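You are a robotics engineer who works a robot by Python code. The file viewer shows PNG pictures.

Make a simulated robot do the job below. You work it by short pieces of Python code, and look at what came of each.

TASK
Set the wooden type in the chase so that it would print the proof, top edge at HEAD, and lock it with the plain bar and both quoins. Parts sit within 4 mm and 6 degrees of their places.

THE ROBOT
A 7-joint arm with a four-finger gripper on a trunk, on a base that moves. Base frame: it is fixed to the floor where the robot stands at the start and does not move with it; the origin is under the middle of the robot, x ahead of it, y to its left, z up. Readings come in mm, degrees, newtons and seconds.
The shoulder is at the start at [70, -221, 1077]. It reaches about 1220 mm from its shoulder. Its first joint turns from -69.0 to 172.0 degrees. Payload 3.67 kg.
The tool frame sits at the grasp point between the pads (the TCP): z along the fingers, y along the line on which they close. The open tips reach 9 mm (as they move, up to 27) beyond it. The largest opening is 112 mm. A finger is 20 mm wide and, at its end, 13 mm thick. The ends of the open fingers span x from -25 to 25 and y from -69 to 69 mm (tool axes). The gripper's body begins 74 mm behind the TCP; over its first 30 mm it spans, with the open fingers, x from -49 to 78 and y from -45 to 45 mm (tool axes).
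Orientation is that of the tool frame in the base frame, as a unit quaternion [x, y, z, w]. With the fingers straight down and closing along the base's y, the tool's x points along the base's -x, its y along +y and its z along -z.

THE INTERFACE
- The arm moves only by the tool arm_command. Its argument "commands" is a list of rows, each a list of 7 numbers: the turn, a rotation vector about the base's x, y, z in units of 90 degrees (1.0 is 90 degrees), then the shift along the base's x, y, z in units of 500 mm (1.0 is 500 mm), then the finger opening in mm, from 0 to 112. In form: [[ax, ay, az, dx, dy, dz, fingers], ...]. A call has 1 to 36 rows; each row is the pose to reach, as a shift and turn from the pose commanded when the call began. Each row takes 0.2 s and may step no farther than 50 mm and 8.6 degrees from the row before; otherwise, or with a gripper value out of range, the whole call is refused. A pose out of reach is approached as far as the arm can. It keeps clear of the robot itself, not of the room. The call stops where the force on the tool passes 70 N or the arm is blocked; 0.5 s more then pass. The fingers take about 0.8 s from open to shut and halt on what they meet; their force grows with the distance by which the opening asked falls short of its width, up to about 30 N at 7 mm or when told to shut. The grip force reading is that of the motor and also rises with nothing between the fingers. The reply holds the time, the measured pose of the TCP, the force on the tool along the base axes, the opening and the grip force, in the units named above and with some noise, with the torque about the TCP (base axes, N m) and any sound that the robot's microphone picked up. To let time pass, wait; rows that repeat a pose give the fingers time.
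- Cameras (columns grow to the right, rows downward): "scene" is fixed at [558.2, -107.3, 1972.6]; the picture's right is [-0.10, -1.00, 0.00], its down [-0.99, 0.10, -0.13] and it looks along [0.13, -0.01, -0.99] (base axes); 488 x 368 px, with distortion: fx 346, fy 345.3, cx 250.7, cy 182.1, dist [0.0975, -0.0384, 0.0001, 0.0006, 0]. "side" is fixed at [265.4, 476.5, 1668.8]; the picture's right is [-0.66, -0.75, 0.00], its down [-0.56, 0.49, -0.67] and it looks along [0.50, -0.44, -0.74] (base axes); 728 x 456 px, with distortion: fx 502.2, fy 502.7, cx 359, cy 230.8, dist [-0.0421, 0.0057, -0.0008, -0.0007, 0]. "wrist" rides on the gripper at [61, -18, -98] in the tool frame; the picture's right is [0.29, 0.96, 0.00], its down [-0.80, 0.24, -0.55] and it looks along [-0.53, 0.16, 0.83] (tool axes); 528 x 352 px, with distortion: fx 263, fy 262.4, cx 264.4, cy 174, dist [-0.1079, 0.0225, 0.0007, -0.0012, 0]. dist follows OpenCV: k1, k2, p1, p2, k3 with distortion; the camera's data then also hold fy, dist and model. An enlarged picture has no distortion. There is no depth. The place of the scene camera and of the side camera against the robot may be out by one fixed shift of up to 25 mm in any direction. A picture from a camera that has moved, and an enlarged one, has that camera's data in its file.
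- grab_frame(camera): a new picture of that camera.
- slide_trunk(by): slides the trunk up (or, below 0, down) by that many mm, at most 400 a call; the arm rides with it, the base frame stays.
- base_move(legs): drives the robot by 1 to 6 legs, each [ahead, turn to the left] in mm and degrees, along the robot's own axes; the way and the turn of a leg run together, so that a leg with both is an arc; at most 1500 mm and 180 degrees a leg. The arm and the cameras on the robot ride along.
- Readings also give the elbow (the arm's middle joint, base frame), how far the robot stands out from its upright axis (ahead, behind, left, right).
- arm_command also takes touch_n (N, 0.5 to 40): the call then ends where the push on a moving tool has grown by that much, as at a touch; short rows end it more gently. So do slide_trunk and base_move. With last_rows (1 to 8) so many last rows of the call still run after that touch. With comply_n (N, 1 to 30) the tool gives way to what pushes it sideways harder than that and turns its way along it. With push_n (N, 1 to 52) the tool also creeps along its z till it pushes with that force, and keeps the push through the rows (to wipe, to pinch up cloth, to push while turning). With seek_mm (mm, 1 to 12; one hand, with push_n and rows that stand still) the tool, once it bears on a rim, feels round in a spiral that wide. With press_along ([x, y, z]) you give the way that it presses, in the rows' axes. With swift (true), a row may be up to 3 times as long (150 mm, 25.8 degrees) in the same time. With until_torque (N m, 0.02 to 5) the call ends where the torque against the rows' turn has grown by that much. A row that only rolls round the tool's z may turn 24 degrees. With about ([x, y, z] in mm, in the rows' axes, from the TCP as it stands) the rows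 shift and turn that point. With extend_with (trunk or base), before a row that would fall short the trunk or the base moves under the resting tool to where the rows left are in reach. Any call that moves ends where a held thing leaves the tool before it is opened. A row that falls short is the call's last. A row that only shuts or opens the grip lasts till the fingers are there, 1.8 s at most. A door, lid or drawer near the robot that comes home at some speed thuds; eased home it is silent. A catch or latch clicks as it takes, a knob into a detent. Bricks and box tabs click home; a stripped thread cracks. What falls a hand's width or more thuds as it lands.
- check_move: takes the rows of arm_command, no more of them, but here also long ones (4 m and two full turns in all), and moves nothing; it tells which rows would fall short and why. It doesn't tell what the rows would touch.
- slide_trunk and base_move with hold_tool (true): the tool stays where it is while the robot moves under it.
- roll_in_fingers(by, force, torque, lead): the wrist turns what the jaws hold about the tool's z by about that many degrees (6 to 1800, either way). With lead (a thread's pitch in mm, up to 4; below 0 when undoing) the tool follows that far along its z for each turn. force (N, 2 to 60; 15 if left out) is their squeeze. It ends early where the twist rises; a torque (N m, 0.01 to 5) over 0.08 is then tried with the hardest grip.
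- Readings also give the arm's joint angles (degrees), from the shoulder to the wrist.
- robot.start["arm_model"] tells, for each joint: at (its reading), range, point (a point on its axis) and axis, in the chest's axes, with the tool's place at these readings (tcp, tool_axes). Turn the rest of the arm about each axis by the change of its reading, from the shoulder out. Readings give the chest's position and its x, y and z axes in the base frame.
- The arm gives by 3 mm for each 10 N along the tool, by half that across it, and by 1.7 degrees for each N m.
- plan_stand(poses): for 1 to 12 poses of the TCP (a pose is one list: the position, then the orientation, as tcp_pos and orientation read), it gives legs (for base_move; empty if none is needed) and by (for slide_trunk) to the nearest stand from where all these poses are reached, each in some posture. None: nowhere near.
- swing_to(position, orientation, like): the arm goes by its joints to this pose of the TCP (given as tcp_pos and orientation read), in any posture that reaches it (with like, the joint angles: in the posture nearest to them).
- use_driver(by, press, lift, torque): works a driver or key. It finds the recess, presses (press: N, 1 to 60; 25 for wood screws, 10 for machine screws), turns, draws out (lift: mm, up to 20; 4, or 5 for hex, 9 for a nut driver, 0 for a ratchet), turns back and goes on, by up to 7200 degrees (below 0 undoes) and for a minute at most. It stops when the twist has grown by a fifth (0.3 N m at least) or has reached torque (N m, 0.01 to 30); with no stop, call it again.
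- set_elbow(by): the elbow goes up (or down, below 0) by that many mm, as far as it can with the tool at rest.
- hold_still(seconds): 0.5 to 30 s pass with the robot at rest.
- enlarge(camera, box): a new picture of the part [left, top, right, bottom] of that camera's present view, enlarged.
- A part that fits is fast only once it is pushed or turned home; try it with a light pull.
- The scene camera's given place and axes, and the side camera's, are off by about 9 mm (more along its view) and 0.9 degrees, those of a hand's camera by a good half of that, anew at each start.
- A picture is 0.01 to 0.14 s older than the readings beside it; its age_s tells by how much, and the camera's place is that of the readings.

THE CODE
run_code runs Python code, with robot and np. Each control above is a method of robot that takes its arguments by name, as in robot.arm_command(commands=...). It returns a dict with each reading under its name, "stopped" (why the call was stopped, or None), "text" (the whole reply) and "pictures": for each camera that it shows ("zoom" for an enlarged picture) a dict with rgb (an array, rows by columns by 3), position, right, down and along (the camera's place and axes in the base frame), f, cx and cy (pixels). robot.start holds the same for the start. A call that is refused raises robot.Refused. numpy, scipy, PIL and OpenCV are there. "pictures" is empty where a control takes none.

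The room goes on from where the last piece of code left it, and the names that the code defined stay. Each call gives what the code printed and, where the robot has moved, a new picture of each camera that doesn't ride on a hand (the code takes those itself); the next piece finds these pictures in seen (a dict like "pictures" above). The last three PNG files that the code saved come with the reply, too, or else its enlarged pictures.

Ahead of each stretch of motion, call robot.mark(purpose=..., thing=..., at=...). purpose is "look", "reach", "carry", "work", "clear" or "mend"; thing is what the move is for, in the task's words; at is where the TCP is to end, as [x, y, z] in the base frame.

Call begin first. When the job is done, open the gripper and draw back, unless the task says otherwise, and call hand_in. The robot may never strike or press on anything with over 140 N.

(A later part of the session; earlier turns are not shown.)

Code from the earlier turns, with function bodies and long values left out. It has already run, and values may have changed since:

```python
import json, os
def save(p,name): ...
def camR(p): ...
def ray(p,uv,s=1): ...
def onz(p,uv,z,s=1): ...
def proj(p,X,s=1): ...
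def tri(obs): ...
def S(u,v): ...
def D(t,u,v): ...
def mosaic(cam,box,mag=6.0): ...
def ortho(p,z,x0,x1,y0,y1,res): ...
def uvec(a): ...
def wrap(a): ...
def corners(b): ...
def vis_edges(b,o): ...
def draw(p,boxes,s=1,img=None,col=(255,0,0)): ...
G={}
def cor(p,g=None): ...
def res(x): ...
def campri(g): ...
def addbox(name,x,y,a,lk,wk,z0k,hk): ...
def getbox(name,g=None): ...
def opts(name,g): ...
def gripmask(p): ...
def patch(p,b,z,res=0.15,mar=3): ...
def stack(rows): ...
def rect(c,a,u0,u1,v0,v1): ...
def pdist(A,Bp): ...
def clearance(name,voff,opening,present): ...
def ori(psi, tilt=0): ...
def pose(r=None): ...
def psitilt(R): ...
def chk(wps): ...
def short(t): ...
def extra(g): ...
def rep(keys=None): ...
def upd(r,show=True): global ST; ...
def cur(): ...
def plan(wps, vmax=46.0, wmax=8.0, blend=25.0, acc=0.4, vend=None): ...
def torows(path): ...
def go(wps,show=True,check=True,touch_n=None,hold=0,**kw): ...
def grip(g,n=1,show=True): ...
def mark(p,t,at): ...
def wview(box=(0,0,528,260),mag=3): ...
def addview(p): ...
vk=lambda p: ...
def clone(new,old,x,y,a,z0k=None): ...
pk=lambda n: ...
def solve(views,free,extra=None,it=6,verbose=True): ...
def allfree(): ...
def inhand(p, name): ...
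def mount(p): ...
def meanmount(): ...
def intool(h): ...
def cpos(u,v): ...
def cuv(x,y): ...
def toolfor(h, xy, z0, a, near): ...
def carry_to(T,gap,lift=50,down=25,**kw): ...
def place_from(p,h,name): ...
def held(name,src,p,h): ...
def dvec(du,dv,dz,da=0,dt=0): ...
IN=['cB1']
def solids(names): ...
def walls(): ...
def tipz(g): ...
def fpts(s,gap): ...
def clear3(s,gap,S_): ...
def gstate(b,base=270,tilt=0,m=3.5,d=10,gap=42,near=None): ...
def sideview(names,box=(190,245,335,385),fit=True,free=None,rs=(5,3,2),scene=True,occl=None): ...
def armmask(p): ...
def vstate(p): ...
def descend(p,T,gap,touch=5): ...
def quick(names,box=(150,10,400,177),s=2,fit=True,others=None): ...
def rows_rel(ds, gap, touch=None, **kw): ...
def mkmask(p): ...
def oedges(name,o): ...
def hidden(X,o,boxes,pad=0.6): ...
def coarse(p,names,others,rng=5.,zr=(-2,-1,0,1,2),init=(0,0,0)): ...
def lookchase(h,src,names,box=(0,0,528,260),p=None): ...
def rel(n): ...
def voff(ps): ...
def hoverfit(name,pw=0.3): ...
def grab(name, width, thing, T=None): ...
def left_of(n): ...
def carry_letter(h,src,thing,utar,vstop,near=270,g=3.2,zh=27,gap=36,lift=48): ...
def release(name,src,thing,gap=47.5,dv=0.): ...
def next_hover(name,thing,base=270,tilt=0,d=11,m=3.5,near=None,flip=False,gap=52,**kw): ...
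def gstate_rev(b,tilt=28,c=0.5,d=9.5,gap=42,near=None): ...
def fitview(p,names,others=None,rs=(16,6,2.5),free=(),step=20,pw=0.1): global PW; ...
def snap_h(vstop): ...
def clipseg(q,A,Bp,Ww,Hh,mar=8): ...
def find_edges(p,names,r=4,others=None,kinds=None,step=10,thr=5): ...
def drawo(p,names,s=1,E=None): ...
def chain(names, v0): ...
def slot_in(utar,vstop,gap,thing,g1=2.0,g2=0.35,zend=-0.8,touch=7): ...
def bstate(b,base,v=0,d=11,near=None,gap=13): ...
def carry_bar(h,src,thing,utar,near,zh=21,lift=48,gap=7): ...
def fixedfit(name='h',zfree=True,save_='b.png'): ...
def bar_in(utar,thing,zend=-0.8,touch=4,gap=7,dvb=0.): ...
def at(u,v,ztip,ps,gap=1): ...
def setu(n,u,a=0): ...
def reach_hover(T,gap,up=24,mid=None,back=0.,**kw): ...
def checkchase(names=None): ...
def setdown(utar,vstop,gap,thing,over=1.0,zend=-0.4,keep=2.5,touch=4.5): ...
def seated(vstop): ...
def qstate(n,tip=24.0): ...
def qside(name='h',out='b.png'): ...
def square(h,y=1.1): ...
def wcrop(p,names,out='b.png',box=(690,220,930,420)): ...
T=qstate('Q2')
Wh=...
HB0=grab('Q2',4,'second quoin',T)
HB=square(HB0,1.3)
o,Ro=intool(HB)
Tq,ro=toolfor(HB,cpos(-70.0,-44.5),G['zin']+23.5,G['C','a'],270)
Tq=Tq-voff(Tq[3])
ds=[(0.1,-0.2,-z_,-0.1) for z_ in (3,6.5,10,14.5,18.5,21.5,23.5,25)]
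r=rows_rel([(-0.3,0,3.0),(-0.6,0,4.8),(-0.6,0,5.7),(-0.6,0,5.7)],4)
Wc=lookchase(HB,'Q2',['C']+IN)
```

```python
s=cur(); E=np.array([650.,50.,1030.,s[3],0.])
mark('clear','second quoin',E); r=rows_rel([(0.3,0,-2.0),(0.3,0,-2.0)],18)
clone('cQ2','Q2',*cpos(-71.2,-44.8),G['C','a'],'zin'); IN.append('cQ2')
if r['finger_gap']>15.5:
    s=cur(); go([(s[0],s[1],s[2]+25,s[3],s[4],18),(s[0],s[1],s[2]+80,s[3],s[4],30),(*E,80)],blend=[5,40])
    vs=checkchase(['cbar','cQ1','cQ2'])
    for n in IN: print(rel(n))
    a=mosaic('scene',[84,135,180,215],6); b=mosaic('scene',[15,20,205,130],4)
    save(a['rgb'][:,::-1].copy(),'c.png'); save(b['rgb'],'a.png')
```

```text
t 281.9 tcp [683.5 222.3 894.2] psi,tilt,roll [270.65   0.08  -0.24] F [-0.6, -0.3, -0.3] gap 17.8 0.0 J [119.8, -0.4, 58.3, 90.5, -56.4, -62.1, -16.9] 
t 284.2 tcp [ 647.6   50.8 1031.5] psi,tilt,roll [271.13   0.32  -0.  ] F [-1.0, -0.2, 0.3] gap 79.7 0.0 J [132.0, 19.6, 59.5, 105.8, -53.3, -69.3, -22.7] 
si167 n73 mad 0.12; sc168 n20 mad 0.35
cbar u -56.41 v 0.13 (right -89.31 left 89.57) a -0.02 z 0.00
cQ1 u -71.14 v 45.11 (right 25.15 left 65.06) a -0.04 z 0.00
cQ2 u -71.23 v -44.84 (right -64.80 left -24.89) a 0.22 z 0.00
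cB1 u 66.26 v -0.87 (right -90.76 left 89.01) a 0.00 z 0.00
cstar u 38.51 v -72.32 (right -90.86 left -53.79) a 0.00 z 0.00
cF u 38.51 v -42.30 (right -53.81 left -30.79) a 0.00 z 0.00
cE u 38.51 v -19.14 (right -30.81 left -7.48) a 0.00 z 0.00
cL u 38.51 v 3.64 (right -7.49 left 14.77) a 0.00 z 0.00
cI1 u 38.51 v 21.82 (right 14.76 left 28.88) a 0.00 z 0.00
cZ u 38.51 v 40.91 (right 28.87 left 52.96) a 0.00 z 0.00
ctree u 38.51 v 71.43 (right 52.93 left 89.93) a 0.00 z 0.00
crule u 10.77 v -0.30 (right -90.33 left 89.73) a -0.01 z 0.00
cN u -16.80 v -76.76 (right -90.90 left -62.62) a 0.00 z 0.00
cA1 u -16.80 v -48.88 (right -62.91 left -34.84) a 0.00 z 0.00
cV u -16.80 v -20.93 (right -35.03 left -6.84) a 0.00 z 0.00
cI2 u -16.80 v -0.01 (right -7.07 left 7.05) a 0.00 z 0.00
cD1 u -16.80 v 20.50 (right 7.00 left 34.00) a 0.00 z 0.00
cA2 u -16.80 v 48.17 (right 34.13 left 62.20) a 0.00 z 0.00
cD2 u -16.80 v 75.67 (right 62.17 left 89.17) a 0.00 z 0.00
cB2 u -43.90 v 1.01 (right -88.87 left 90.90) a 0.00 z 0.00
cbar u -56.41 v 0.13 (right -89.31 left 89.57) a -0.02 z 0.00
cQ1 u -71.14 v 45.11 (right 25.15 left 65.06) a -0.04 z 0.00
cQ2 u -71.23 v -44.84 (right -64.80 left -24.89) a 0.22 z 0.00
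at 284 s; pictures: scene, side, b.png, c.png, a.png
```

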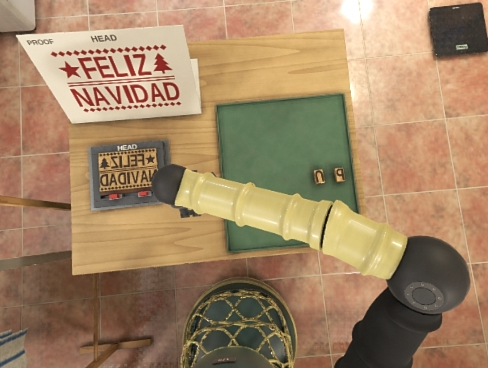

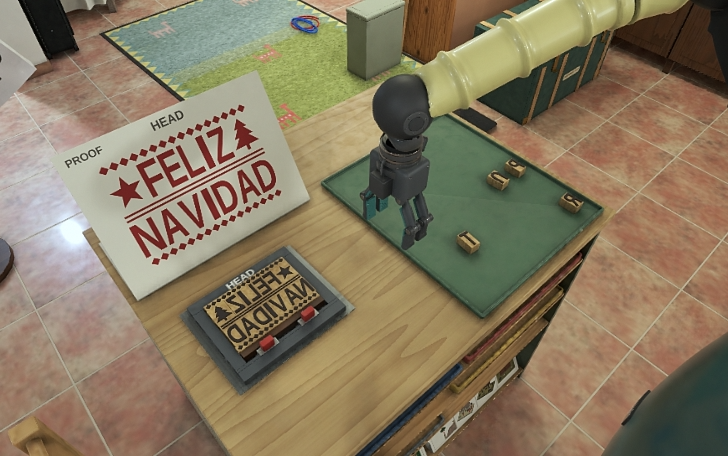

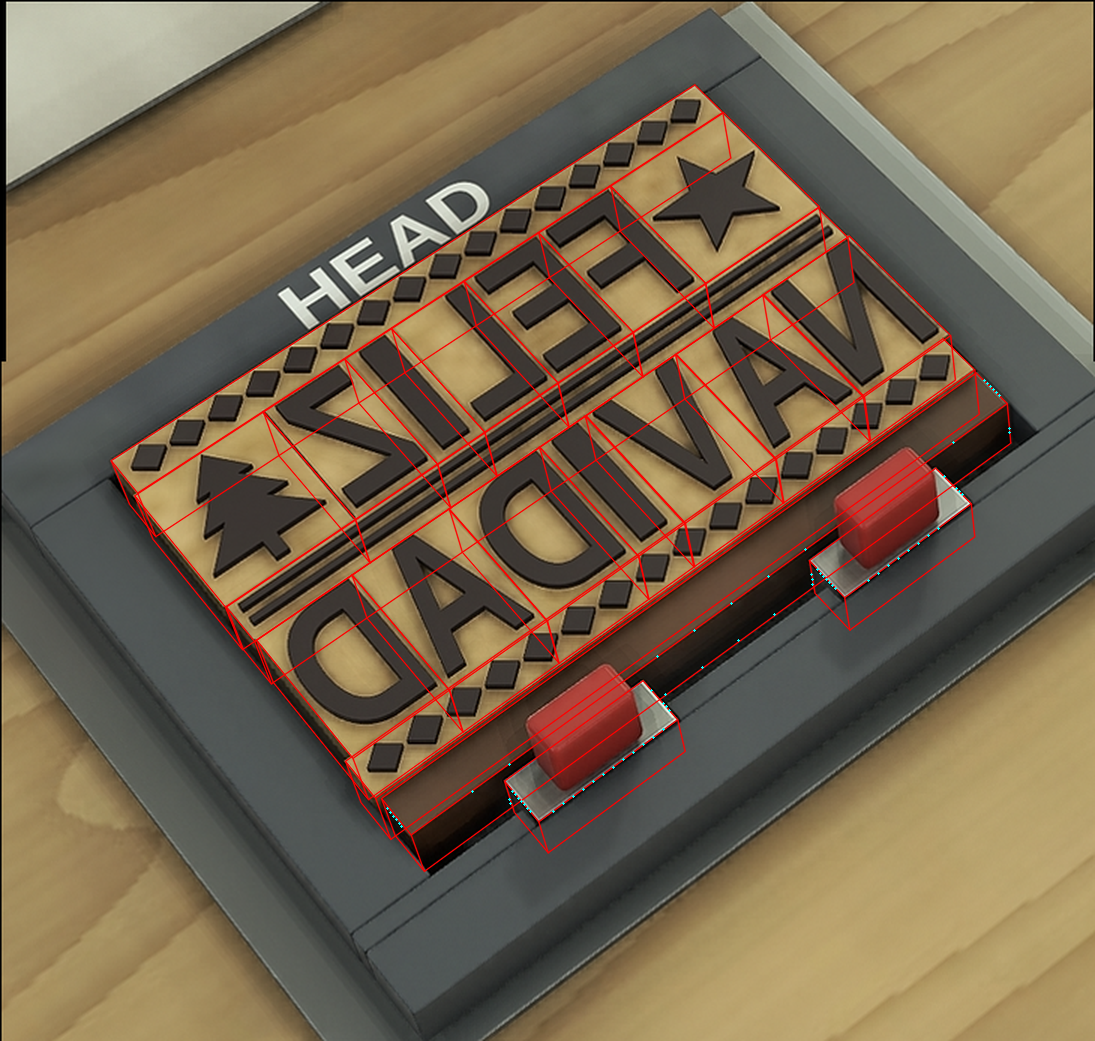

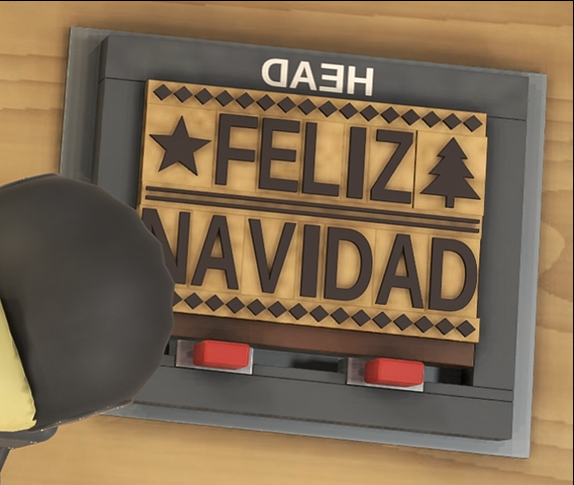

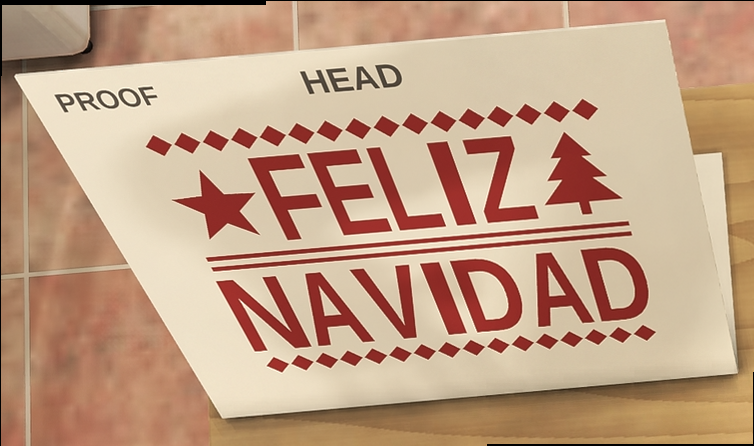

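Request:
hand_in()

```text
Handed in.
```

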